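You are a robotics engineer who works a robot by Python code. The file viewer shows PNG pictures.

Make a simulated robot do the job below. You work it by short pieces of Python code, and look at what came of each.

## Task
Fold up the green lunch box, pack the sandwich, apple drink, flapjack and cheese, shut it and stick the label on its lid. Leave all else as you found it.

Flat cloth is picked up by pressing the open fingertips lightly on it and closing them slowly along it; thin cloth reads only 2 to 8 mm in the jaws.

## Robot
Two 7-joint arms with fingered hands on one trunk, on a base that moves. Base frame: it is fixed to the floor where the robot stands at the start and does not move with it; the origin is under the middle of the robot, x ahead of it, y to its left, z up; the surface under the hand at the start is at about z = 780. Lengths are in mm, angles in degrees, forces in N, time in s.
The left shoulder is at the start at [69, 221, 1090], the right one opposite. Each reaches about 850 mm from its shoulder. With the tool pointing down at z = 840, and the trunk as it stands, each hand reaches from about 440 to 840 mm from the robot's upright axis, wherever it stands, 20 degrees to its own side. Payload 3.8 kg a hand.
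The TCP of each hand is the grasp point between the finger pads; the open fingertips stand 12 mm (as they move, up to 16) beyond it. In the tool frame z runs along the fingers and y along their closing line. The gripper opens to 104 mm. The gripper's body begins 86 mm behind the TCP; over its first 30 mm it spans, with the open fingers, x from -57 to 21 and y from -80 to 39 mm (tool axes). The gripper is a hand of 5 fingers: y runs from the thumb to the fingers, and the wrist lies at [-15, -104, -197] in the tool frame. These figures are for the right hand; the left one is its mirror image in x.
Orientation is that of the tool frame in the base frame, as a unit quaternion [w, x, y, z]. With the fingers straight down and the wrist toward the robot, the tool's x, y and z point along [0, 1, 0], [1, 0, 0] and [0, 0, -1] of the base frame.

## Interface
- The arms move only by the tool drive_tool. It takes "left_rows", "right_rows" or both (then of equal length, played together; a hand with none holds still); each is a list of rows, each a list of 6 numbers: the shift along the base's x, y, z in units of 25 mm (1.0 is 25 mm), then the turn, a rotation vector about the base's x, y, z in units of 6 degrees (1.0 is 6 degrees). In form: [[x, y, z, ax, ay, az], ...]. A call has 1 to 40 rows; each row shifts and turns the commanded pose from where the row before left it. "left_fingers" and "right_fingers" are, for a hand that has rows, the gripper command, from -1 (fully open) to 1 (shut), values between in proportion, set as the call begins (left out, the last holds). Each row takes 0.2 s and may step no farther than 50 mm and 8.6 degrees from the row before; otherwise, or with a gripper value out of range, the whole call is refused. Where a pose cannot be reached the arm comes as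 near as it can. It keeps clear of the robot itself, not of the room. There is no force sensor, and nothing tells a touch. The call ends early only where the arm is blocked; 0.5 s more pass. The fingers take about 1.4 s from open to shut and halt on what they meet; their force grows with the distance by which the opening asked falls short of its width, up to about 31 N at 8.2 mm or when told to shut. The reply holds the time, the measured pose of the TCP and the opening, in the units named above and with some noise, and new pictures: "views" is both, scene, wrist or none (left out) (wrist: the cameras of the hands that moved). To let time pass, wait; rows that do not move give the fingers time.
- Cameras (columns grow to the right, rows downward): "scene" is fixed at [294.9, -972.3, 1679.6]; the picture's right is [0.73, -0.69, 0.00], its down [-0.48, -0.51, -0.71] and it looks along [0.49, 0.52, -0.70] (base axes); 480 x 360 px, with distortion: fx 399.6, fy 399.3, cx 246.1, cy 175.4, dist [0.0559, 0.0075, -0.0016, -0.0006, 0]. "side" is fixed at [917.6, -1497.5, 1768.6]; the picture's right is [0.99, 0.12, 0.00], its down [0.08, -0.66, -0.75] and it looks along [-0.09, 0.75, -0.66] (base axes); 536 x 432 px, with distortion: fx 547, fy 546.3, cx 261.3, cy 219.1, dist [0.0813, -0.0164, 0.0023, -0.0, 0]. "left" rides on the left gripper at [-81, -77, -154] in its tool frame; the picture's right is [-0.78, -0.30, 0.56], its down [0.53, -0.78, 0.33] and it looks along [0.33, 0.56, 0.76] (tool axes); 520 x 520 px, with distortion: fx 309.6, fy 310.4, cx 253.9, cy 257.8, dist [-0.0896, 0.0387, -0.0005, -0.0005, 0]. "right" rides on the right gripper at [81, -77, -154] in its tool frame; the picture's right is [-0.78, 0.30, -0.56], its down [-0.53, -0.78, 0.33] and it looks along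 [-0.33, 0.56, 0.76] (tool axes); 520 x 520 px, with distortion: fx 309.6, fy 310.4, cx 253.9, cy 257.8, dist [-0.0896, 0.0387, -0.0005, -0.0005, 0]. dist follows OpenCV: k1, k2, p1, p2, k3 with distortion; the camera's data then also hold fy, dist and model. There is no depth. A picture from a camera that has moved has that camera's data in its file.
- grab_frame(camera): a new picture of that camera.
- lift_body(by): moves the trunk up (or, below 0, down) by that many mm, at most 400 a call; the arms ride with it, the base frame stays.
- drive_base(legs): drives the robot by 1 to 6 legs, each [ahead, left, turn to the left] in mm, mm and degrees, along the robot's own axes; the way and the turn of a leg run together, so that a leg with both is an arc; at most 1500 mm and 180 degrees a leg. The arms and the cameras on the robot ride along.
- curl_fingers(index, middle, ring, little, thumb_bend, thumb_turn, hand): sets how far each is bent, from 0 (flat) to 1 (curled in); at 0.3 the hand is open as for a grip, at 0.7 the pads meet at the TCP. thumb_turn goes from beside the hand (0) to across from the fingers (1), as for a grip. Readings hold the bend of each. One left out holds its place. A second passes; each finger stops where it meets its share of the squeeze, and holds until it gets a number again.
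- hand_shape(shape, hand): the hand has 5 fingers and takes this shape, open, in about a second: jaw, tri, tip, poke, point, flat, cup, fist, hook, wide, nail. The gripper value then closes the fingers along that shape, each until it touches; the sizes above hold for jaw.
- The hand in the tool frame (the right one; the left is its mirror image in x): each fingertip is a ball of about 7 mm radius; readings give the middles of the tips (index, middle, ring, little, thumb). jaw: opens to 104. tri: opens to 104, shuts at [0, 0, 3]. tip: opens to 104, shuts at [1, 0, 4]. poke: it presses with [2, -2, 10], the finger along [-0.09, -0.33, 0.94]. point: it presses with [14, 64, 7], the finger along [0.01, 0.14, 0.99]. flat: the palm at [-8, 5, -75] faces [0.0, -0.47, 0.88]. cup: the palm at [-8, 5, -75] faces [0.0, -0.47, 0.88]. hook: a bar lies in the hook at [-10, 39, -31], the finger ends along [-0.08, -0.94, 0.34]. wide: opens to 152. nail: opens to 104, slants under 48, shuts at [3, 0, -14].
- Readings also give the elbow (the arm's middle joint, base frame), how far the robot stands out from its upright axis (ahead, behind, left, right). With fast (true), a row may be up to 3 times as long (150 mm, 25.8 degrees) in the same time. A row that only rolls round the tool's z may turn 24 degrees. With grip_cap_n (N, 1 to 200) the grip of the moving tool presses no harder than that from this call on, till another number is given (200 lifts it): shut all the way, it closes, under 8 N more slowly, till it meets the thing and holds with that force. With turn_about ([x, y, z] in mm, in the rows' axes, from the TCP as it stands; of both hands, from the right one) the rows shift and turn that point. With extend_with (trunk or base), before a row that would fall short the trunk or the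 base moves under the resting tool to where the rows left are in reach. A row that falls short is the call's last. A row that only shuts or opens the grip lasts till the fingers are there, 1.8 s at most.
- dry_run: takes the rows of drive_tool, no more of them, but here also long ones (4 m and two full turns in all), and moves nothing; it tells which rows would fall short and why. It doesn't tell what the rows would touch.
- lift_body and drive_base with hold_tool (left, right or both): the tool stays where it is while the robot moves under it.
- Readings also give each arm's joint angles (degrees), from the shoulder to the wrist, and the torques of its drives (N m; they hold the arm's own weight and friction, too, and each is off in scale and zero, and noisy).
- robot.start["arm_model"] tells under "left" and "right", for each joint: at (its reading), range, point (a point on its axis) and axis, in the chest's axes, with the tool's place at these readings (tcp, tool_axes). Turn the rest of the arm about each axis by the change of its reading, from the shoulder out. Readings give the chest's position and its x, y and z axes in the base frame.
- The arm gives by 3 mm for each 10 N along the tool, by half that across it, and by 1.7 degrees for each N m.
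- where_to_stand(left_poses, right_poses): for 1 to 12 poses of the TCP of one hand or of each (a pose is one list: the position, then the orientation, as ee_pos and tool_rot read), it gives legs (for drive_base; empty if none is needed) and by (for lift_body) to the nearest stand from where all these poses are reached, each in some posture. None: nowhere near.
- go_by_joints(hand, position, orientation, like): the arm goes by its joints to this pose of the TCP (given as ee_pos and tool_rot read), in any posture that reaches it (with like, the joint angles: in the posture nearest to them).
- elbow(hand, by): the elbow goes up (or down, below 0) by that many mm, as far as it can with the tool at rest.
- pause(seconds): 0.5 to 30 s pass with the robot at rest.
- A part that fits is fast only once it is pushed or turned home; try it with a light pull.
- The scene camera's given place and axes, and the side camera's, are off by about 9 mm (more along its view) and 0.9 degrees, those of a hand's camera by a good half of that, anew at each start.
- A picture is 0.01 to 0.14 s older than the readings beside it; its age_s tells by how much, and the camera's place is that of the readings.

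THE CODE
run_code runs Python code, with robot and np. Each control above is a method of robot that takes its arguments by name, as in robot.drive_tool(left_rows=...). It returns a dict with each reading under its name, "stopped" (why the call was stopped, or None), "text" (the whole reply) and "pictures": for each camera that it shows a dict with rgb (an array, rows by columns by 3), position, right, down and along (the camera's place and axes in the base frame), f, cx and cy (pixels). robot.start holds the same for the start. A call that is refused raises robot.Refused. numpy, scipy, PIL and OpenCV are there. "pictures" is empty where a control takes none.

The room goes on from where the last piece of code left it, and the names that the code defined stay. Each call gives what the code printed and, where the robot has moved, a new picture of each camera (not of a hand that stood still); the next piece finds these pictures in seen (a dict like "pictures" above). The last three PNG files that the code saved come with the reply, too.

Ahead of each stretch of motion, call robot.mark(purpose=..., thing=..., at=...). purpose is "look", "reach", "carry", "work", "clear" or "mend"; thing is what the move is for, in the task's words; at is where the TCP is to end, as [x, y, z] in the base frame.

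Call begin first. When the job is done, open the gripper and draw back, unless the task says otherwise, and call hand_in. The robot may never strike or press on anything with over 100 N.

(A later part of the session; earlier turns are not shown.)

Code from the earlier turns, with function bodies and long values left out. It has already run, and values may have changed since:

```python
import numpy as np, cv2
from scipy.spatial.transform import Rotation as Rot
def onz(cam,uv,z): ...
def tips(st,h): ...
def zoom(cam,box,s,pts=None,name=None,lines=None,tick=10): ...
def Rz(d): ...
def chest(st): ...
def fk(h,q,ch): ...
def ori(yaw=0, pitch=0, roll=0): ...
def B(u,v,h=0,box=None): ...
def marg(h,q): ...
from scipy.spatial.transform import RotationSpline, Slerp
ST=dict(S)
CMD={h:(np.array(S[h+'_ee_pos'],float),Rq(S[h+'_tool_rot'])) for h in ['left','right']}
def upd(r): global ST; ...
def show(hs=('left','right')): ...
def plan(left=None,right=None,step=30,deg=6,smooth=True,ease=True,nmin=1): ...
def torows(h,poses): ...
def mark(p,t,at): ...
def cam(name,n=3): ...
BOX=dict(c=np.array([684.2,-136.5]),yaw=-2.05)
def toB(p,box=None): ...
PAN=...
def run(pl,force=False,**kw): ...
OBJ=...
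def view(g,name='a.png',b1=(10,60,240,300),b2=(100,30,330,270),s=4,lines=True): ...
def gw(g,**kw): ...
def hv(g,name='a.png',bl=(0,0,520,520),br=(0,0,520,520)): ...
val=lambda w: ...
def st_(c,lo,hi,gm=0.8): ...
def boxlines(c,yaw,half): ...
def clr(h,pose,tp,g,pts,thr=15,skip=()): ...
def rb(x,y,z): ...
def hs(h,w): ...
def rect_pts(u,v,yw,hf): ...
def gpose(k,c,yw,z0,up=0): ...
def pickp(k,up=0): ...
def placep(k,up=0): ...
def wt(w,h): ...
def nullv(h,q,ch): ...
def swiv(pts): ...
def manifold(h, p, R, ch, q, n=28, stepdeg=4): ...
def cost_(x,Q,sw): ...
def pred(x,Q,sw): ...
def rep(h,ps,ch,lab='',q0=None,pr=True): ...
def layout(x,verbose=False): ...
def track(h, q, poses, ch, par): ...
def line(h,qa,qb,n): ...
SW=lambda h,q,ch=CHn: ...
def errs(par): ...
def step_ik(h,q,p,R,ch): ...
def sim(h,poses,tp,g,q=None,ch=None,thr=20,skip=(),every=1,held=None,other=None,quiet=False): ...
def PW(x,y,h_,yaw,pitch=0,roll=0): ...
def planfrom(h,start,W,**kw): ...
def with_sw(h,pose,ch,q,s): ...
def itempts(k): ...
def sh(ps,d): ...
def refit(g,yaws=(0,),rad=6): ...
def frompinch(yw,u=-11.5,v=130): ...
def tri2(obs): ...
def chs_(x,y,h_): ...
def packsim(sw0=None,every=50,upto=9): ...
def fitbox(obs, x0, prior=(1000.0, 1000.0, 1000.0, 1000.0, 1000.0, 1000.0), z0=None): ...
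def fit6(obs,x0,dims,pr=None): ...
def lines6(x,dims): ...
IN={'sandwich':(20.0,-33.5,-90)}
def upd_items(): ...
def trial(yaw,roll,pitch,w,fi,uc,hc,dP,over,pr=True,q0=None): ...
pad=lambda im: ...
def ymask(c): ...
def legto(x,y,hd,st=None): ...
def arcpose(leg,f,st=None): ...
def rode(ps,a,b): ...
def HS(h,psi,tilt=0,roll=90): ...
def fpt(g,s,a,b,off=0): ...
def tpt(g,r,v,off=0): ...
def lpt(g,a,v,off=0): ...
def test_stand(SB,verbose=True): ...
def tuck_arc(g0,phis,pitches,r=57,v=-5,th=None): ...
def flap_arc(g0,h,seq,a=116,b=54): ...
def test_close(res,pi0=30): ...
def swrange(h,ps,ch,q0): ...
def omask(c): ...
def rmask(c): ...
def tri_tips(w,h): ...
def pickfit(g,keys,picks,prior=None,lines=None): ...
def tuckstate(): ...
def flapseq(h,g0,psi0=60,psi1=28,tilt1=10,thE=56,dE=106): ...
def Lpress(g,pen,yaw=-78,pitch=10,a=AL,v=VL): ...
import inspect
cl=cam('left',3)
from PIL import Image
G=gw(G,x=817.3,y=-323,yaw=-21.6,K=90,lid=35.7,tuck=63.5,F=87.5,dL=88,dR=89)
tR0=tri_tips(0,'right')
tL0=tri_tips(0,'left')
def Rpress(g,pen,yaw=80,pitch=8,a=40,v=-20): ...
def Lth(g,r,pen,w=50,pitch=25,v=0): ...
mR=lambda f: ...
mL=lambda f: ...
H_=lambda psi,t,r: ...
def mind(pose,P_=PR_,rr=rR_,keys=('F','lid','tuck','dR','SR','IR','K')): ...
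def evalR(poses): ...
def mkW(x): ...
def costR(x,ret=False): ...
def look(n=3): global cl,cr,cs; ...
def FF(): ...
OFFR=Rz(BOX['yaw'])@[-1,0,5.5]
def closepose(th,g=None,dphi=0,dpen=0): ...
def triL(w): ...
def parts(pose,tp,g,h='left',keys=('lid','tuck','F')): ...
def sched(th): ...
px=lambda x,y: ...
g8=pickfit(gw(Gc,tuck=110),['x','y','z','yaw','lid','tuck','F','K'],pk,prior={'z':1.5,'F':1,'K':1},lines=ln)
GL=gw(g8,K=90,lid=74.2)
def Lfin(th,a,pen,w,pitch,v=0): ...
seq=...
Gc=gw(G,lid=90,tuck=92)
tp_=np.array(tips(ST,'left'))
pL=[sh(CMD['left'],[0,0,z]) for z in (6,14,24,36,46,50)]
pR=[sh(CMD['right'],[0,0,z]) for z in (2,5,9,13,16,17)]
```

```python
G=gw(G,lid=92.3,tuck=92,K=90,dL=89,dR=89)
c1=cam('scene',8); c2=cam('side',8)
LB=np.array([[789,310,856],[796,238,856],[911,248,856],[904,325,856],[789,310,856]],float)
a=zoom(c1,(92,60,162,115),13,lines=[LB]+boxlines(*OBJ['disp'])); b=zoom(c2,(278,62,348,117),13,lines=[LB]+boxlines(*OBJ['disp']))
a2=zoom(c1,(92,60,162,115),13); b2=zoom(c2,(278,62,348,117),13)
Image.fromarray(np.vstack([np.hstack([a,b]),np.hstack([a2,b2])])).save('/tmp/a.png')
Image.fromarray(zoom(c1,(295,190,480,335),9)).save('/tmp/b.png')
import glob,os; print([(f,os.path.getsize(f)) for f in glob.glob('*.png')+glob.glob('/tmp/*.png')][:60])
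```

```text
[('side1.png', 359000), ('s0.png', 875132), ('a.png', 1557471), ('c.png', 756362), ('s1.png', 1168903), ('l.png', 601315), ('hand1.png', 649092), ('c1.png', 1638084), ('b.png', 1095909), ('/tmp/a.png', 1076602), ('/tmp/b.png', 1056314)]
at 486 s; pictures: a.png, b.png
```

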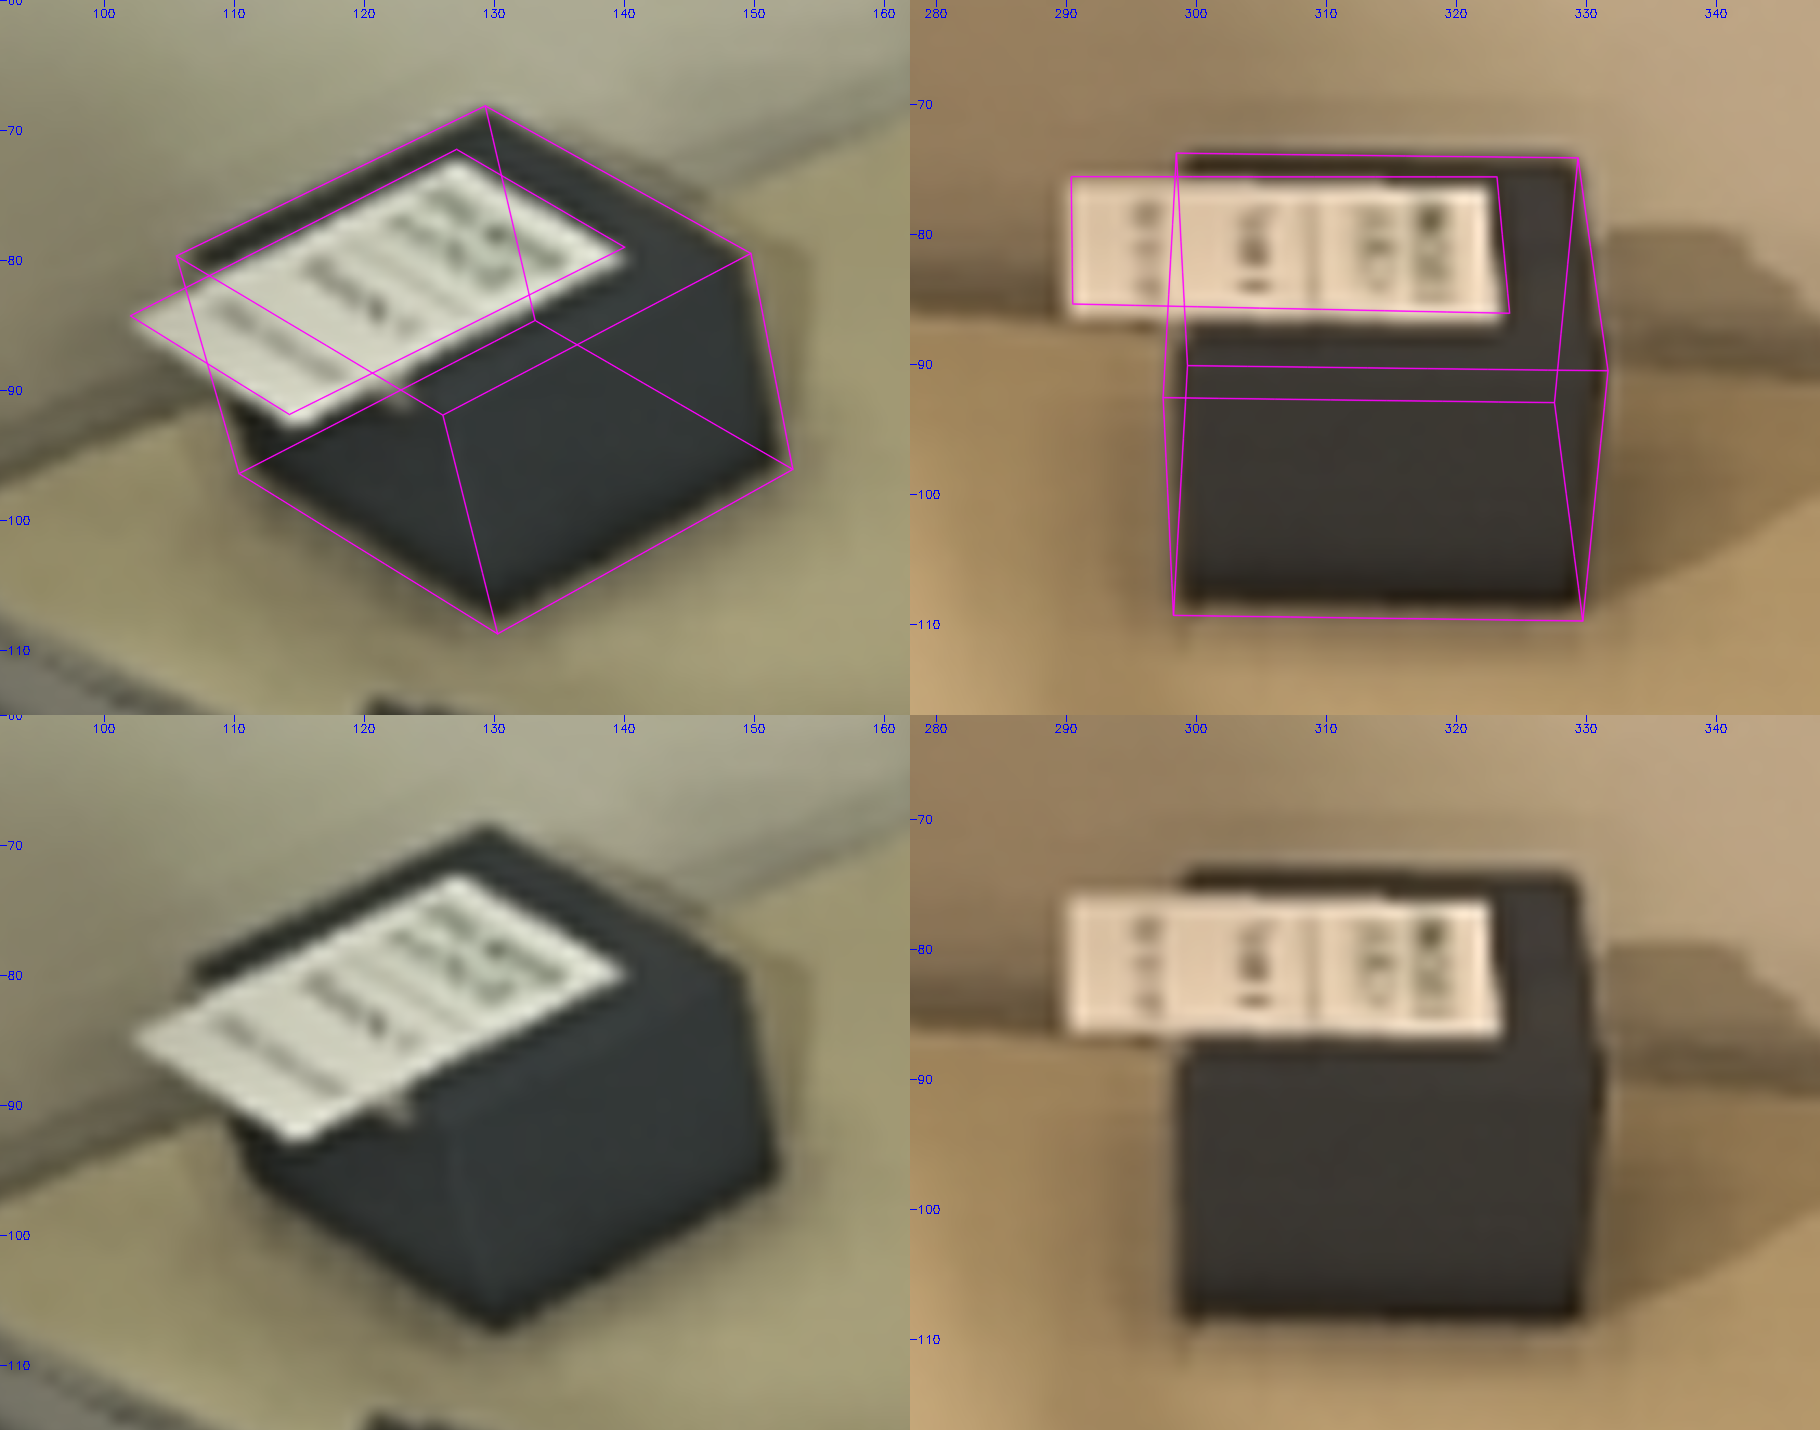

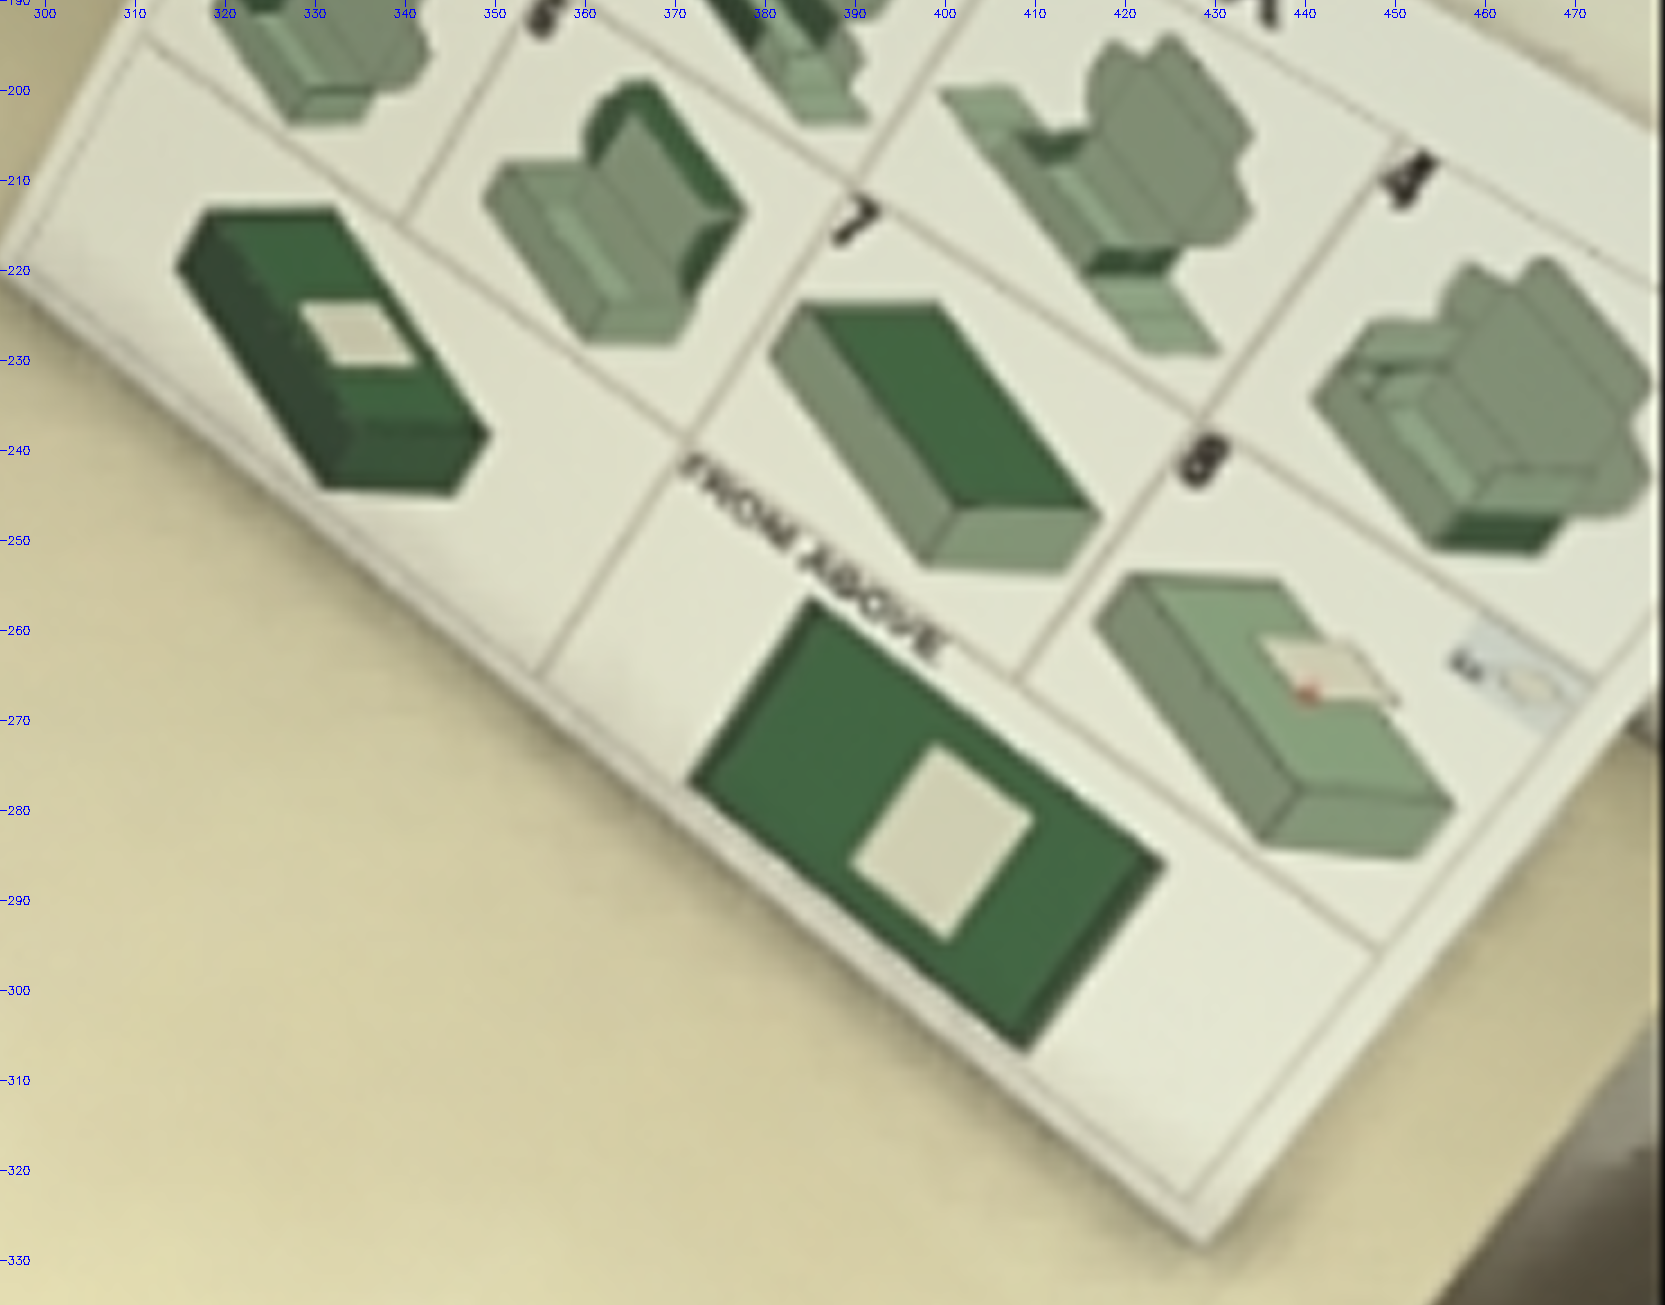

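```python
Hm=cv2.getPerspectiveTransform(np.float32([[812,595],[1167,864],[1027,1054],[686,781]]),np.float32([[89,132],[89,-132],[-89,-132],[-89,132]]))
q=cv2.perspectiveTransform(np.float32([[[935,743],[1035,819],[946,941],[849,864]]]),Hm)[0]; print(np.round(q,1),q.mean(0))
s1=lambda x,y:(92+x/13,60+(y-715)/13); s2=lambda x,y:(278+(x-910)/13,62+(y-715)/13)
for nm,a,b in (('FL',s1(128,1040),s2(1065,893)),('FR',s1(297,1147),s2(1066,1037)),('BR',s1(630,973),s2(1504,1038)),('BL',s1(457,870),s2(1491,901))):
    print(nm,tri2([(c1,a),(c2,b)]),np.round(onz(c1,a,856)),np.round(onz(c2,b,856)))
```

```text
[[ 55.6  18.5]
 [ 56.  -55.7]
 [-59.7 -55.1]
 [-59.7  19.1]] [ -1.9 -18.3]
FL (array([787.3, 308.7, 855.2]), array([-0. , -0.2, -0.1,  0.2])) [[786. 306. 856.]] [[788. 309. 856.]]
FR (array([794.9, 233.3, 853. ]), array([-0., -0., -0.,  0.])) [[793. 229. 856.]] [[795. 228. 856.]]
BR (array([909.9, 243.7, 855. ]), array([-0. , -0.1, -0. ,  0.1])) [[909. 242. 856.]] [[910. 242. 856.]]
BL (array([902.9, 323.2, 854.6]), array([ 0. ,  0.2,  0. , -0.1])) [[902. 322. 856.]] [[903. 319. 856.]]
at 486 s; pictures: none, as the robot has not moved
```

```python
LE=np.array([791,271,854.5]); LY=6.2; lx=Rz(LY)@[1,0,0]; ly=Rz(LY)@[0,1,0]
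def Lab(d,z,pitch=60,s=0): return (LE+lx*d+ly*s+[0,0,z],ori(LY,pitch,0))
WL=[(np.array([752,-230,925.]),ori(-19,19,0)),(np.array([775,-60,925.]),ori(-10,32,0)),(np.array([765,130,915.]),ori(0,44,0)),Lab(-58,42,52)]
Rw=(B(40,-95,150),ori(BOX['yaw']+88,0,0))
pl=plan(left=WL,step=40,deg=6); n=len(pl['left']); pr_=plan(right=[(B(58,-45,125),ori(BOX['yaw']+83,5,0)),Rw],step=14,deg=3)['right']; pl['right']=pr_+[pr_[-1]]*(n-len(pr_)); print(n,len(pr_))
tL36=tri_tips(36,'left')
q=sim('left',pl['left'],tL36,G,thr=25,every=3,other=('right',pl['right'],tri_tips(30,'right')))
p2=planfrom('left',WL[-1],[Lab(-22,6,60),Lab(15,3,60)],step=15)
q=sim('left',p2,tL36,G,q=q,thr=25,every=3); print(np.round(q))
qr=sim('right',pl['right'][:len(pr_)],tri_tips(30,'right'),G,thr=5,every=30)
Lp=(B(-45,-18,106),ori(BOX['yaw'],50,0))
p3=planfrom('left',p2[-1],[Lab(20,22,58),Lab(42,85,55),(np.array([820,150,965.]),ori(-4,54,0)),(np.array([810,-100,965.]),ori(-16,52,0)),sh(Lp,[0,0,70]),Lp],step=35)
q=sim('left',p3,tL0,G,q=q,thr=20,every=3,other=('right',Rw,tri_tips(30,'right'))); print(np.round(q))
```

```text
16 8
0 [746, -273, 907] m31(j4) d395 sw66 elb [549, 117, 1022] 
3 [763, -166, 925] m18(j4) d339 sw71 elb [503, 209, 1035] 
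6 [775, -52, 925] m12(j4) d311 sw80 elb [427, 282, 1066] 
9 [770, 62, 920] m12(j4) d309 sw95 elb [357, 318, 1119] 
12 [758, 174, 911] m18(j4) d338 sw112 elb [318, 325, 1163] 
15 [733, 265, 896] m18(j7) d378 sw126 elb [303, 324, 1180] 
0 [737, 265, 889] m18(j7) d387 sw126 elb [309, 325, 1170] 
3 [769, 269, 860] m14(j7) d439 sw123 elb [341, 321, 1119] label/idx8:17
4 [783, 270, 859] m14(j7) d449 sw121 elb [347, 319, 1111] label/idx8:15
5 [798, 272, 858] m14(j7) d459 sw119 elb [353, 316, 1104] disp/idx8:19 label/idx8:14
6 [806, 273, 858] m14(j7) d464 sw118 elb [357, 315, 1100] disp/idx8:17 label/idx8:13
[ 42.  82. -80.  95. -72. -57. 158.]
0 [857, -374, 888] m35(j7) d537 sw57 elb [488, -577, 1031] 
7 [820, -426, 929] m35(j6) d526 sw60 elb [478, -603, 1058] 
0 [810, 273, 874] m16(j7) d453 sw116 elb [351, 318, 1112] disp/th8:11 label/th7:-3
3 [831, 260, 951] m23(j7) d422 sw110 elb [332, 324, 1147] 
6 [819, 140, 965] m24(j4) d366 sw103 elb [343, 322, 1137] 
9 [816, 36, 965] m19(j4) d341 sw92 elb [380, 310, 1101] 
12 [812, -68, 965] m18(j4) d339 sw82 elb [431, 277, 1058] 
15 [798, -186, 964] m22(j4) d356 sw70 elb [491, 208, 1015] 
18 [774, -303, 960] m31(j4) d396 sw62 elb [528, 113, 987] 
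21 [769, -323, 908] m38(j4) d425 sw61 elb [520, 96, 969] 
22 [769, -323, 885] m41(j4) d436 sw61 elb [515, 94, 962] F/th5:11 lid/th7:12 tuck/th6:14
[ 55.  20. -85. 102. -39. -62.  91.]
at 486 s; pictures: none, as the robot has not moved
```

```python
def evalH(h,poses,q=None,ch=None):
    q=np.array(ST[h+'_joint angles'] if q is None else q,float); ch=ch or chest(ST); out=[]
    for p,R in poses:
        q,ep,pts=step_ik(h,q,p,R,ch); out.append((ep,marg(h,q)[0],swiv(pts)*(1 if h=='left' else -1),np.linalg.norm(pts[5]-pts[1]),pts[3][1],pts[3][2]))
    return np.array(out),q
def tryL(mid,end=None,q=None):
    W=[(np.array(m[:3],float),ori(*m[3:])) for m in mid]+[end or Lab(-58,42,52)]; p=plan(left=W,step=40,deg=6)['left']; o,qq=evalH('left',p,q); print(len(p),'sw',np.round(o[::3,2]).astype(int).tolist(),round(o[-1,2]),'dmin',round(o[:,3].min()),'m',round(o[:,1].min()),'elb',np.round(o[-1,4:]),np.round(qq))
tryL([(760,-230,925,-19,25,0),(810,-60,915,-10,45,0),(790,130,905,0,52,0)])
tryL([(770,-230,925,-19,30,0),(850,-60,905,-10,55,0),(820,130,895,0,55,0)])
tryL([(760,-230,915,-19,15,0),(790,-60,880,-10,15,0),(770,130,880,0,25,0)])
tryL([(760,-230,915,-5,20,0),(800,-60,880,15,30,0),(770,130,880,25,45,0)])
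for sw in (45,30,15):
    q0=with_sw('left',np.array(ST['left_joint angles']),sw) if len(inspect.signature(with_sw).parameters)==3 else None
    print(sw,q0)
```

```text
16 sw [66, 71, 80, 94, 111, 127] 127 dmin 347 m 18 elb [ 324. 1183.] [ 35. 102. -77. 117. -64. -54. 154.]
18 sw [66, 69, 75, 85, 99, 117] 127 dmin 363 m 18 elb [ 324. 1184.] [ 34. 102. -76. 117. -64. -54. 154.]
17 sw [66, 71, 78, 91, 108, 123] 125 dmin 341 m 19 elb [ 325. 1177.] [ 44. 101. -84. 117. -65. -53. 153.]
17 sw [65, 66, 70, 78, 92, 121] 125 dmin 340 m 19 elb [ 325. 1177.] [ 45. 101. -85. 117. -65. -53. 153.]
45 None
30 None
15 None
at 486 s; pictures: none, as the robot has not moved
```

```python
ch=chest(ST); pre=Lab(-58,42,52)
o,qq=evalH('left',plan(left=WL,step=40,deg=6)['left'])
M=manifold('left',pre[0],pre[1],ch,qq,n=70,stepdeg=2)
M=sorted(M,key=lambda m:m[1])
for m in M[::7]: print('sw%.0f'%m[1],np.round(m[0]).astype(int).tolist(),'m%d(j%d)'%marg('left',m[0]),'elb',np.round(m[2][3]).astype(int).tolist())
```

```text
sw98 [121, 115, -146, 117, -72, -32, 141] m0(j3) elb [226, 308, 1088]
sw107 [106, 108, -137, 117, -70, -40, 145] m10(j3) elb [249, 319, 1121]
sw114 [91, 104, -125, 117, -68, -44, 148] m22(j3) elb [266, 323, 1142]
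sw118 [75, 102, -112, 117, -67, -48, 150] m21(j7) elb [279, 325, 1156]
sw122 [59, 101, -98, 117, -66, -50, 152] m20(j7) elb [290, 325, 1168]
sw125 [44, 101, -84, 117, -65, -53, 153] m18(j7) elb [301, 325, 1178]
sw129 [28, 102, -71, 117, -63, -55, 155] m17(j7) elb [312, 323, 1188]
sw133 [13, 104, -57, 117, -62, -59, 157] m15(j7) elb [327, 321, 1199]
sw139 [-3, 107, -45, 117, -60, -63, 159] m12(j7) elb [347, 315, 1214]
sw148 [-18, 113, -35, 117, -56, -69, 164] m8(j7) elb [379, 303, 1233]
sw161 [-31, 123, -29, 117, -50, -77, 170] m1(j7) elb [425, 279, 1252]
at 486 s; pictures: none, as the robot has not moved
```

```python
def ik_seed(h,pose,q0,ch):
    q=np.array(q0,float); pp,RR,_,_=fk(h,q,ch); sl=Slerp([0,1],Rot.from_matrix([RR,pose[1]]))
    for f in np.linspace(0.05,1,20): q,ep,pts=step_ik(h,q,pp+(pose[0]-pp)*f,sl(f).as_matrix(),ch)
    return q,ep
q1,ep=ik_seed('left',pre,[20,20,0,115,0,-70,90],ch); print(np.round(q1),ep)
M=manifold('left',pre[0],pre[1],ch,q1,n=50,stepdeg=2)
for m in M[::6]: print('sw%.0f'%m[1],np.round(m[0]).astype(int).tolist(),'m%d(j%d)'%marg('left',m[0]),'elb',np.round(m[2][3]).astype(int).tolist())
```

```text
[-30.  35.  29. 117. -20.  -3.  64.] 0.0007347357634723441
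sw36 [-19, 18, 34, 116, 74, -17, -44] m27(j4) elb [207, 142, 898]
sw46 [-24, 25, 32, 116, 68, -9, -32] m27(j4) elb [194, 176, 921]
sw50 [-26, 29, 31, 116, 58, -6, -18] m27(j4) elb [190, 192, 933]
sw53 [-28, 31, 30, 116, 46, -4, -5] m27(j4) elb [189, 199, 939]
sw54 [-28, 32, 30, 117, 34, -4, 8] m27(j4) elb [188, 204, 943]
sw55 [-29, 33, 30, 117, 21, -3, 21] m27(j4) elb [188, 207, 946]
sw56 [-29, 33, 30, 117, 9, -3, 34] m27(j4) elb [187, 210, 949]
sw57 [-30, 34, 30, 117, -4, -3, 47] m27(j4) elb [187, 212, 951]
sw58 [-30, 34, 30, 117, -16, -3, 60] m27(j4) elb [187, 215, 954]
sw59 [-31, 35, 29, 117, -29, -3, 73] m27(j4) elb [187, 218, 957]
sw60 [-31, 36, 29, 117, -41, -4, 86] m27(j4) elb [187, 222, 961]
sw62 [-32, 38, 29, 117, -53, -5, 99] m27(j4) elb [187, 227, 966]
sw65 [-34, 40, 29, 117, -64, -7, 112] m27(j4) elb [187, 237, 977]
sw73 [-39, 46, 28, 117, -72, -13, 125] m27(j1) elb [191, 258, 1002]
sw85 [-47, 55, 29, 117, -74, -22, 134] m19(j1) elb [203, 286, 1042]
sw96 [-57, 64, 33, 117, -72, -31, 140] m8(j1) elb [223, 306, 1083]
at 486 s; pictures: none, as the robot has not moved
```

```python
qc=np.array(ST['left_joint angles'],float)
for sw in (50,35,20):
    q0,e1,e0=with_sw('left',CMD['left'],ch,qc,sw); print('start sw',sw,np.round(q0),np.round(e1)); tryL([(752,-230,925,-19,19,0),(775,-60,925,-10,32,0),(765,130,915,0,44,0)],q=q0)
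def jpath(h,qa,qb,n=12,g=G,tp=tL36):
    for f in np.linspace(0,1,n):
        q=qa+(qb-qa)*f; p,R,pts,_=fk(h,q,ch); print('%.2f'%f,np.round(p).astype(int).tolist(),'z-axis',np.round(R[:,2],2).tolist(),'elb',np.round(pts[3]).astype(int).tolist(),clr(h,(p,R),tp,g,pts,40,tuple(IN)))
qb=[m[0] for m in M if abs(m[1]-58)<0.6][0]; print(np.round(qb)); jpath('left',qc,qb)
```

```text
start sw 50 [ 54.  17. -64. 109.  10. -79.  53.] [520.  84. 965.]
16 sw [50, 56, 69, 92, 118, 134] 134 dmin 306 m 11 elb [ 320. 1202.] [  9. 104. -54. 117. -61. -59. 157.]
start sw 35 [ 43.  11. -54. 109.   3. -80.  42.] [485.  56. 926.]
16 sw [36, 42, 53, 70, 70, 60] 60 dmin 306 m 11 elb [221. 960.] [-31.  36.  29. 117. -38.  -4.  83.]
start sw 20 [ 33.   3. -45. 109.  -4. -80.  30.] [446.  18. 899.]
16 sw [21, 26, 35, 45, 52, 57] 57 dmin 306 m 11 elb [211. 950.] [-30.  34.  30. 117.   1.  -3.  42.]
[-30.  34.  30. 117. -12.  -3.  56.]
0.00 [743, -288, 896] z-axis [0.25, -0.1, -0.96] elb [551, 105, 1018] F/th8:24 lid/th8:35 tuck/th8:35
0.09 [755, -292, 908] z-axis [0.24, -0.26, -0.94] elb [528, 113, 986] F/th8:32 lid/th8:38 tuck/th8:38
0.18 [775, -278, 919] z-axis [0.26, -0.39, -0.88] elb [502, 121, 959] 
0.27 [798, -247, 923] z-axis [0.31, -0.47, -0.82] elb [472, 131, 936] 
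0.36 [820, -200, 920] z-axis [0.39, -0.51, -0.77] elb [438, 141, 918] 
0.45 [836, -140, 911] z-axis [0.47, -0.5, -0.72] elb [402, 151, 905] 
0.55 [842, -71, 899] z-axis [0.56, -0.45, -0.69] elb [365, 162, 898] 
0.64 [837, 3, 887] z-axis [0.64, -0.37, -0.67] elb [327, 173, 897] 
0.73 [822, 78, 878] z-axis [0.7, -0.26, -0.66] elb [289, 184, 902] 
0.82 [797, 148, 876] z-axis [0.74, -0.15, -0.65] elb [252, 194, 913] 
0.91 [766, 212, 882] z-axis [0.77, -0.03, -0.64] elb [218, 204, 931] label/mid8:36
1.00 [733, 265, 897] z-axis [0.78, 0.09, -0.62] elb [187, 214, 953]
at 486 s; pictures: none, as the robot has not moved
```

```python
for sw in (57,60,66):
    qb=M[int(np.argmin([abs(m[1]-sw) for m in M]))][0]; print('---',np.round(qb)); q=qb
    for nm,pp in (('in',p2),('carry',p3)):
        for i,ps in enumerate(pp):
            q,ep,pts=step_ik('left',q,ps[0],ps[1],ch)
            if i%4==0 or i==len(pp)-1: print(nm,i,np.round(q).astype(int).tolist(),'sw%.0f'%swiv(pts),'elb',np.round(pts[3]).astype(int).tolist(),'ep%.0f'%ep,clr('left',ps,tL0,G,pts,20,('label',)))
```

```text
--- [-30.  34.  30. 117.  -6.  -3.  49.]
in 0 [-27, 32, 28, 114, -7, -1, 48] sw55 elb [192, 205, 942] ep0 
in 4 [-12, 25, 23, 99, -12, 11, 42] sw40 elb [245, 169, 900] ep0 
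in 6 [-7, 26, 21, 95, -12, 11, 42] sw39 elb [268, 173, 898] ep0 disp/idx8:5
carry 0 [-8, 30, 20, 98, -11, 6, 44] sw42 elb [267, 189, 908] ep0 disp/th8:11
carry 4 [-11, 48, 17, 111, -3, -10, 52] sw57 elb [278, 255, 963] ep0 
carry 8 [-4, 43, 1, 123, -7, -22, 49] sw49 elb [298, 232, 938] ep0 
carry 12 [10, 33, -19, 125, -14, -32, 44] sw36 elb [345, 180, 904] ep0 
carry 16 [18, 11, -37, 119, -29, -41, 39] sw16 elb [376, 67, 872] ep0 
carry 20 [19, 0, -45, 109, -40, -41, 41] sw8 elb [375, 5, 871] ep0 
carry 22 [13, -1, -43, 102, -50, -32, 51] sw4 elb [349, 5, 865] ep0 F/th5:11 lid/th7:12 tuck/th6:14
--- [-31.  36.  29. 117. -41.  -4.  86.]
in 0 [-28, 33, 28, 114, -43, -1, 84] sw55 elb [192, 207, 944] ep0 
in 4 [-8, 17, 28, 99, -50, 15, 73] sw29 elb [256, 133, 881] ep0 
in 6 [-3, 18, 27, 95, -50, 15, 72] sw27 elb [279, 137, 880] ep0 disp/idx8:5
carry 0 [-6, 25, 23, 98, -50, 8, 79] sw36 elb [272, 168, 895] ep0 disp/th8:11
carry 4 [-15, 57, 15, 111, -36, -13, 94] sw68 elb [280, 282, 1002] ep0 
carry 8 [-2, 62, -8, 123, -32, -28, 89] sw70 elb [319, 287, 1010] ep0 
carry 12 [21, 50, -34, 125, -26, -38, 72] sw56 elb [380, 241, 963] ep0 
carry 16 [32, 25, -51, 119, -32, -50, 61] sw38 elb [435, 130, 911] ep0 
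carry 20 [34, 12, -58, 109, -38, -52, 60] sw31 elb [445, 60, 899] ep0 
carry 22 [30, 12, -60, 102, -48, -46, 70] sw29 elb [425, 63, 889] ep0 F/th5:11 lid/th7:12 tuck/th6:14
--- [-35.  41.  28. 117. -66.  -8. 115.]
in 0 [-29, 34, 28, 114, -72, -2, 115] sw57 elb [191, 214, 950] ep0 
in 4 [-2, 8, 35, 99, -72, 24, 87] sw16 elb [277, 91, 867] ep0 
in 6 [2, 10, 34, 95, -72, 23, 86] sw14 elb [299, 97, 867] ep0 disp/idx8:5
carry 0 [-1, 16, 29, 98, -77, 17, 97] sw23 elb [288, 128, 876] ep0 disp/th8:11
carry 4 [-21, 67, 13, 111, -52, -20, 118] sw80 elb [289, 305, 1046] ep0 
carry 8 [4, 71, -17, 123, -38, -33, 103] sw80 elb [335, 305, 1050] ep0 
carry 12 [25, 53, -39, 125, -28, -40, 78] sw61 elb [390, 251, 980] ep0 
carry 16 [35, 28, -55, 119, -31, -52, 64] sw42 elb [447, 139, 922] ep0 
carry 20 [38, 14, -62, 109, -37, -55, 64] sw36 elb [459, 69, 909] ep0 
carry 22 [33, 14, -63, 102, -47, -49, 73] sw34 elb [439, 71, 897] ep0 F/th5:11 lid/th7:12 tuck/th6:14
at 486 s; pictures: none, as the robot has not moved
```

```python
qb=M[int(np.argmin([abs(m[1]-60) for m in M]))][0]
qx=Rot.from_matrix(pre[1]).as_quat(); quat=[float(qx[3]),*map(float,qx[:3])]
mark('reach','label',pre[0])
r=upd(robot.go_by_joints(hand='left',position=[float(x) for x in pre[0]],orientation=quat,like=[float(x) for x in qb]))
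print(r['text'].split('\n')[0], r.get('stopped')); CMD['left']=pre; show(); FF(); look()
Image.fromarray(zoom(cl,(0,0,520,520),2.5,tick=20,lines=[LB]+boxlines(*OBJ['disp']))).save('/tmp/a.png')
```

```text
clock: 489.4 None
left tcp [733.2 265.  896. ] err [-0.1  0.3 -0.5] rot err [ 0.2  0.  -0.1] w 73.8 tri bend [0.42, 0.42, 0.95, 0.96, 0.41, 0.99] 
   q [-30.7, 35.7, 29.3, 116.2, -32.3, -3.3, 76.8] tq [2.57, 7.35, 5.38, 5.14, -0.02, 0.24, -0.01] elb [186.2, 219.3, 959.5]
right tcp [ 860.  -371.7  880.1] err [ 3.2 -1.5 -2.2] rot err [ 0.5 -0.4 -0.2] w 0.2 tri bend [0.72, 0.72, 1.0, 1.0, 0.71, 1.0] 
   q [62.5, 36.2, -46.6, 71.7, -93.1, 63.7, 136.1] tq [17.55, 2.24, 7.37, 3.88, 0.53, -0.68, 0.05] elb [482.9, -575.9, 1026.1]
FL(u,v,h) [ 4.8  1.9 -1.7] FR [-0.1 -0.2 -0. ]
at 489 s; pictures: scene, left, side, a.png
```

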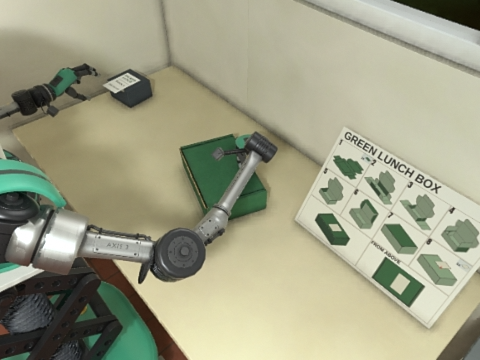

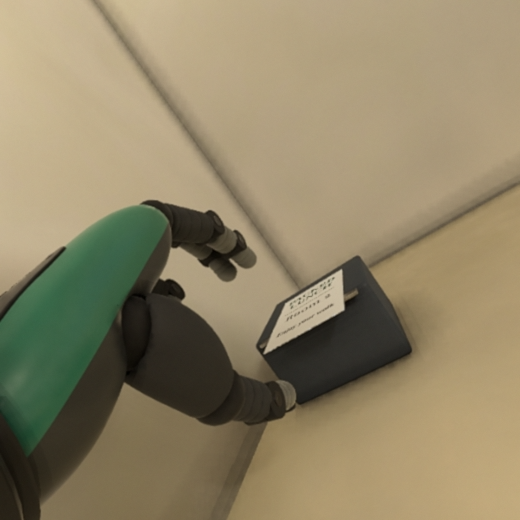

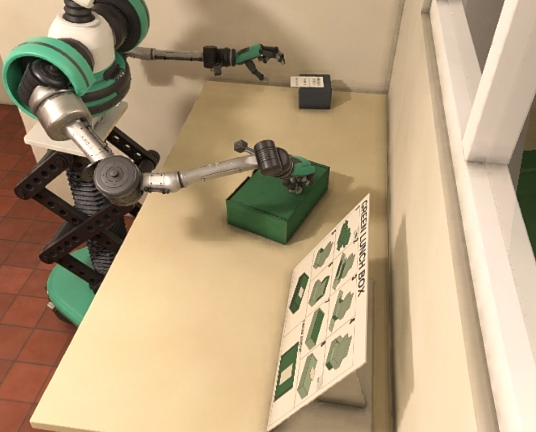

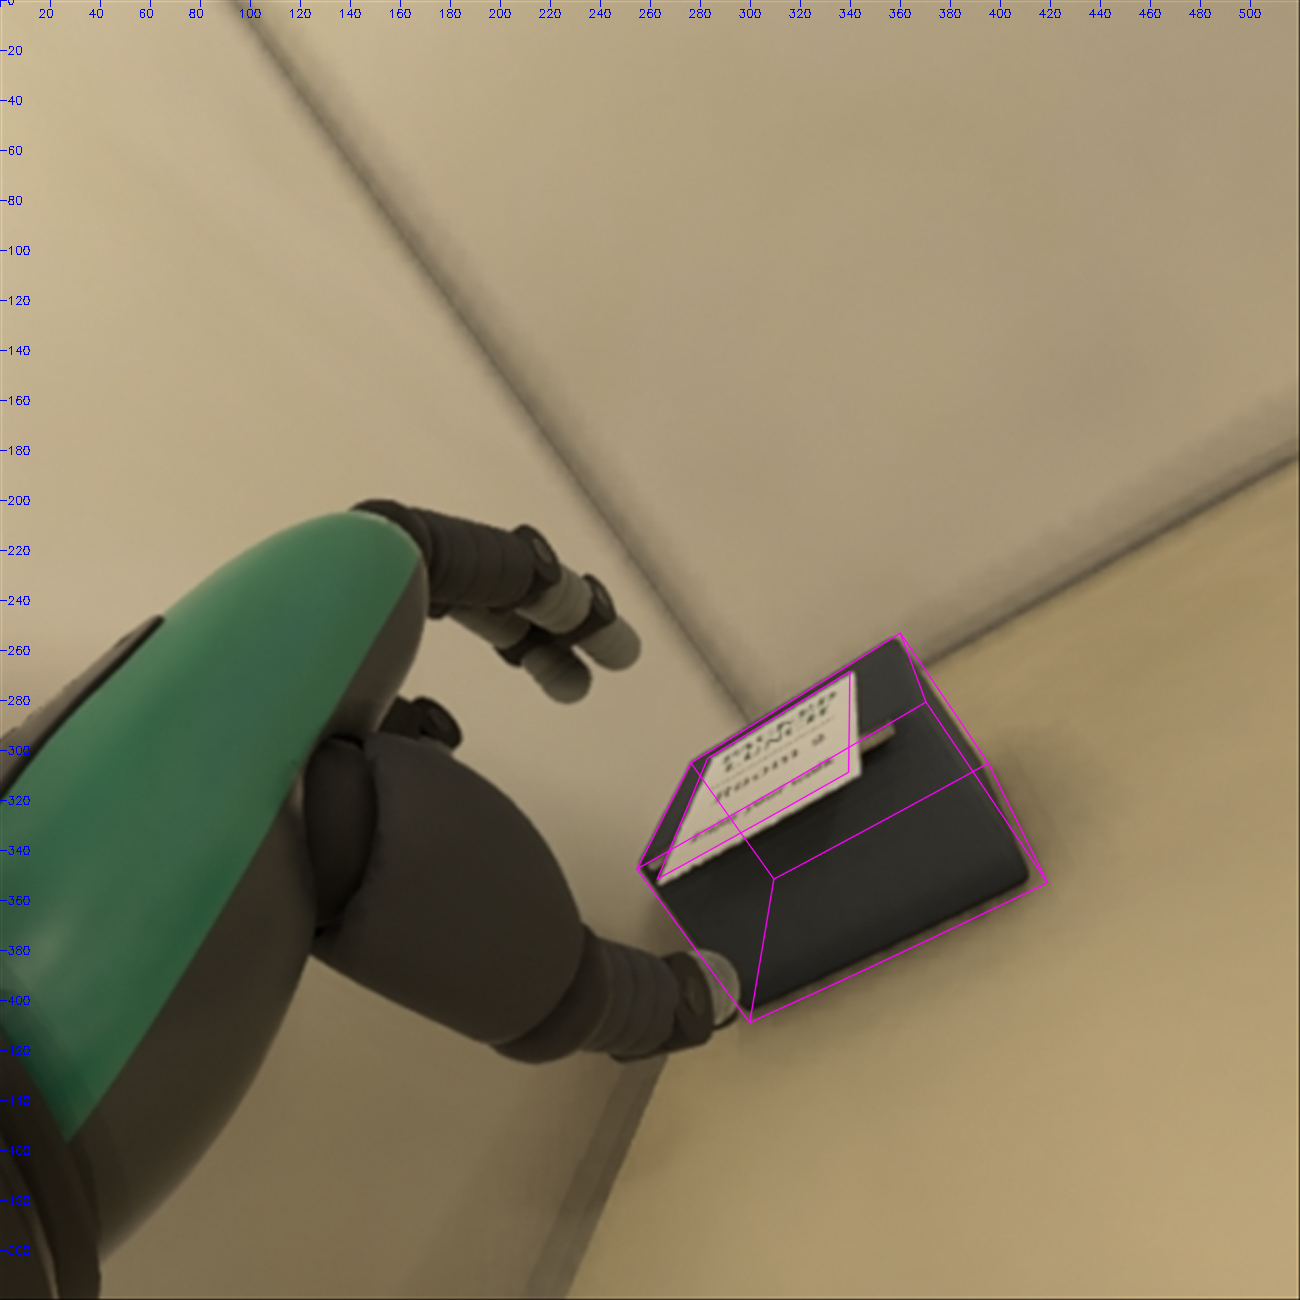

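```python
cl=cam('left',8); clA=cl
Image.fromarray(zoom(st_(cl,0,220),(245,245,385,385),9,tick=10)).save('/tmp/a.png')
```

```text
at 489 s; pictures: a.png
```

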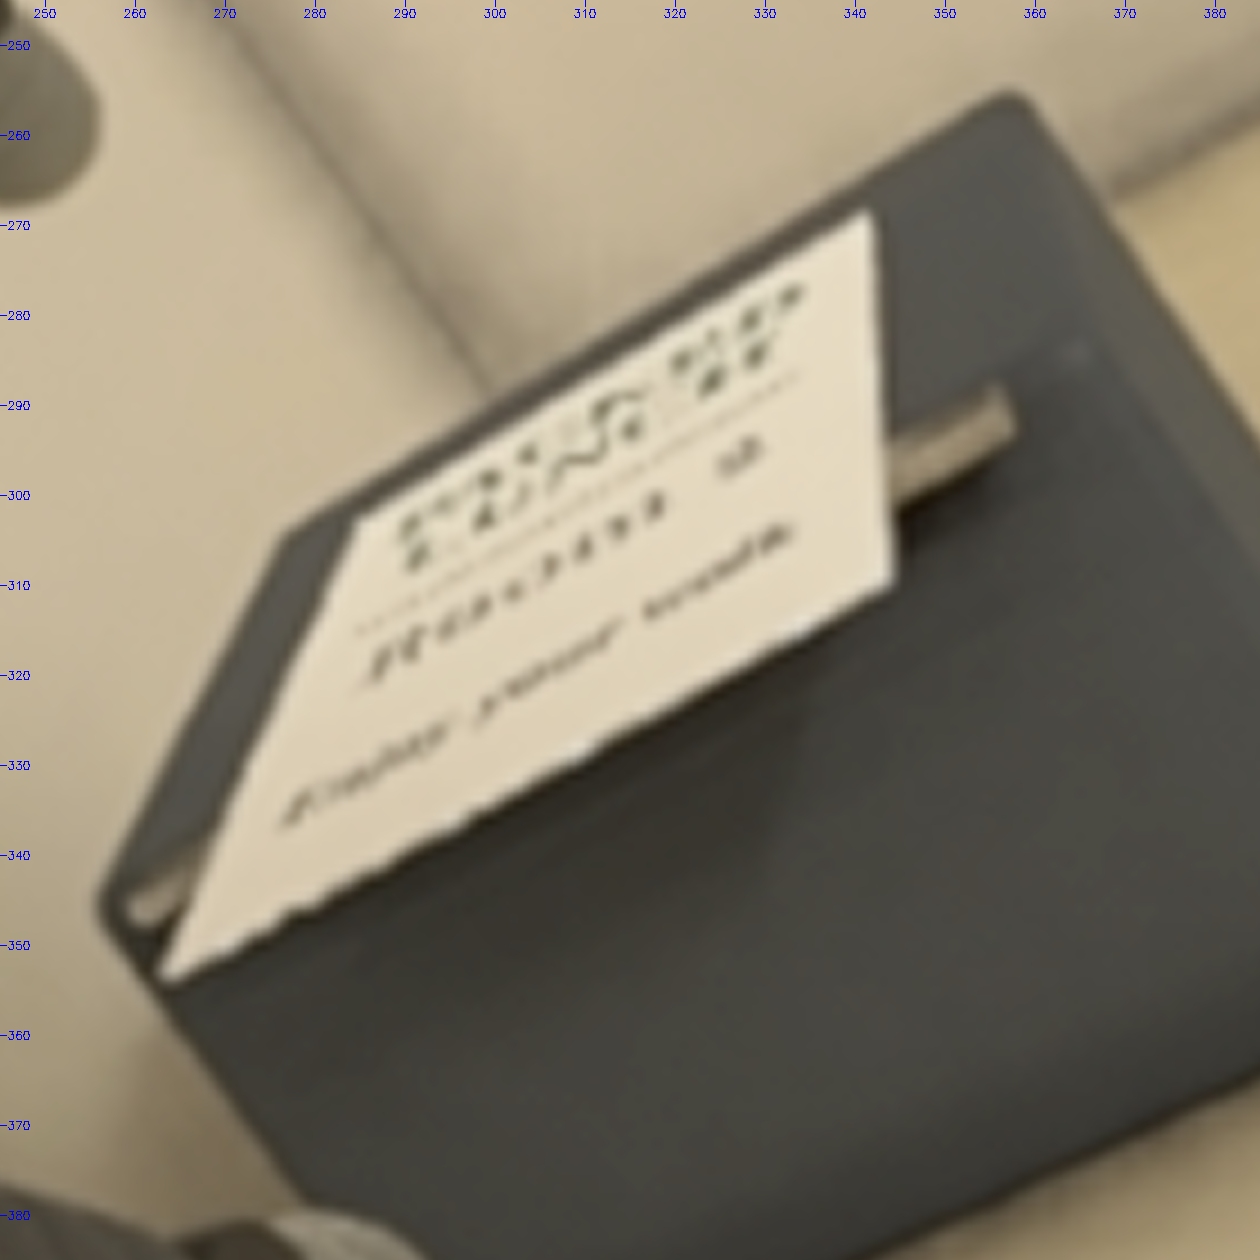

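```python
p9=lambda x,y:(245+x/9,245+y/9)
CO={}
for nm,a,b,c in (('FL',s1(128,1040),s2(1065,893),p9(155,988)),('FR',s1(297,1147),s2(1066,1037),p9(896,586)),('BR',s1(630,973),s2(1504,1038),p9(873,206)),('BL',s1(457,870),s2(1491,901),p9(355,519))):
    CO[nm],rs=tri2([(c1,a),(c2,b),(clA,c)]); print(nm,np.round(CO[nm],1),rs)
print(np.linalg.norm(CO['FL']-CO['FR']),np.linalg.norm(CO['BL']-CO['BR']),np.linalg.norm(CO['FL']-CO['BL']),np.linalg.norm(CO['FR']-CO['BR']))
print('bar R end',tri2([(c1,s1(404,1113)),(clA,p9(1010,415))]))
bR=tri2([(c1,s1(404,1113)),(clA,p9(1010,415))])[0]
print('bar L end',onz(clA,p9(130,908),bR[2]))
E=(CO['FL']+CO['FR'])/2; print(E,(bR-E)@lx, np.degrees(np.arctan2(*((CO['BL']+CO['BR'])/2-E)[[1,0]])))
```

```text
FL [787.6 311.3 854.2] [-0.3 -0.3  0.   0.1  0.1  0. ]
FR [795.3 235.  853.4] [-0.2 -0.3  0.2 -0.3  0.1  0.1]
BR [910.2 245.3 855.2] [-0.2 -0.3  0.1 -0.2  0.2  0.1]
BL [902.6 322.3 855.8] [ 0.   0.  -0.  -0.3  0.1  0.1]
76.6667471169612 77.30736611079904 115.62407651872667 115.37728089080261
bar R end (array([824.5, 226.2, 852.2]), array([ 0.1,  0.5, -0.1, -0.1]))
bar L end [[816.8 328.1 852.2]]
[791.4 273.1 853.8] 27.810286035728218 5.299698795328053
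at 489 s; pictures: none, as the robot has not moved
```

```python
LE=np.array([791.4,273.1,853.9]); LY=5.7; lx=Rz(LY)@[1,0,0]; ly=Rz(LY)@[0,1,0]
pl=plan(left=[Lab(-25,10,59),Lab(15,6,60)],right=[(B(58,-45,125),ori(BOX['yaw']+83,5,0)),Rw],step=13,deg=4)
print(len(pl['left']))
sim('left',pl['left'],tL36,G,thr=12,every=4)
mark('reach','label',pl['left'][-1][0])
r=run(pl,left_fingers=val(36),right_fingers=val(30))
show(); look()
LB=np.array([CO[k] for k in ('FL','FR','BR','BL','FL')])
Image.fromarray(zoom(st_(cl,0,220),(160,200,420,420),5,tick=10,lines=[LB])).save('/tmp/a.png')
tp_=np.array(tips(ST,'left')); print(np.round((tp_-LE)@Rz(LY),1))
```

```text
8
0 [737, 266, 890] m29(j4) d385 sw56 elb [191, 209, 946] 
4 [774, 272, 862] m43(j4) d441 sw36 elb [241, 154, 893] 
6 [799, 274, 860] m44(j2) d460 sw33 elb [267, 154, 888] label/th8:11
7 [806, 275, 860] m44(j2) d465 sw32 elb [274, 154, 887] label/th8:11
left tcp [808.5 275.9 859.7] err [ 2.2  1.3 -0.2] rot err [ 0.1 -0.  -0. ] w 37.1 tri bend [0.56, 0.56, 0.95, 0.96, 0.55, 1.0] 
   q [-4.0, 20.9, 25.6, 93.9, -44.7, 14.8, 69.4] tq [6.49, 7.4, 3.64, 6.3, 0.34, 0.53, -0.04] elb [274.8, 150.5, 885.5]
right tcp [ 820.4 -426.1  927.1] err [ 0.9 -0.  -2.2] rot err [ 0.4 -0.4 -0.4] w 30.2 tri bend [0.58, 0.59, 0.95, 0.96, 0.58, 1.0] 
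   q [67.6, 43.0, -46.5, 75.5, -89.8, 78.2, 132.4] tq [16.96, 2.07, 7.75, 2.95, 0.54, -0.58, 0.02] elb [476.5, -604.5, 1055.8]
[[ 33.4  -7.9  25.6]
 [ 33.8   9.8  25. ]
 [-33.1  26.4  27.5]
 [-41.2  37.   30.3]
 [  7.2   1.  -18.6]]
at 492 s; pictures: scene, right, left, side, a.png
```

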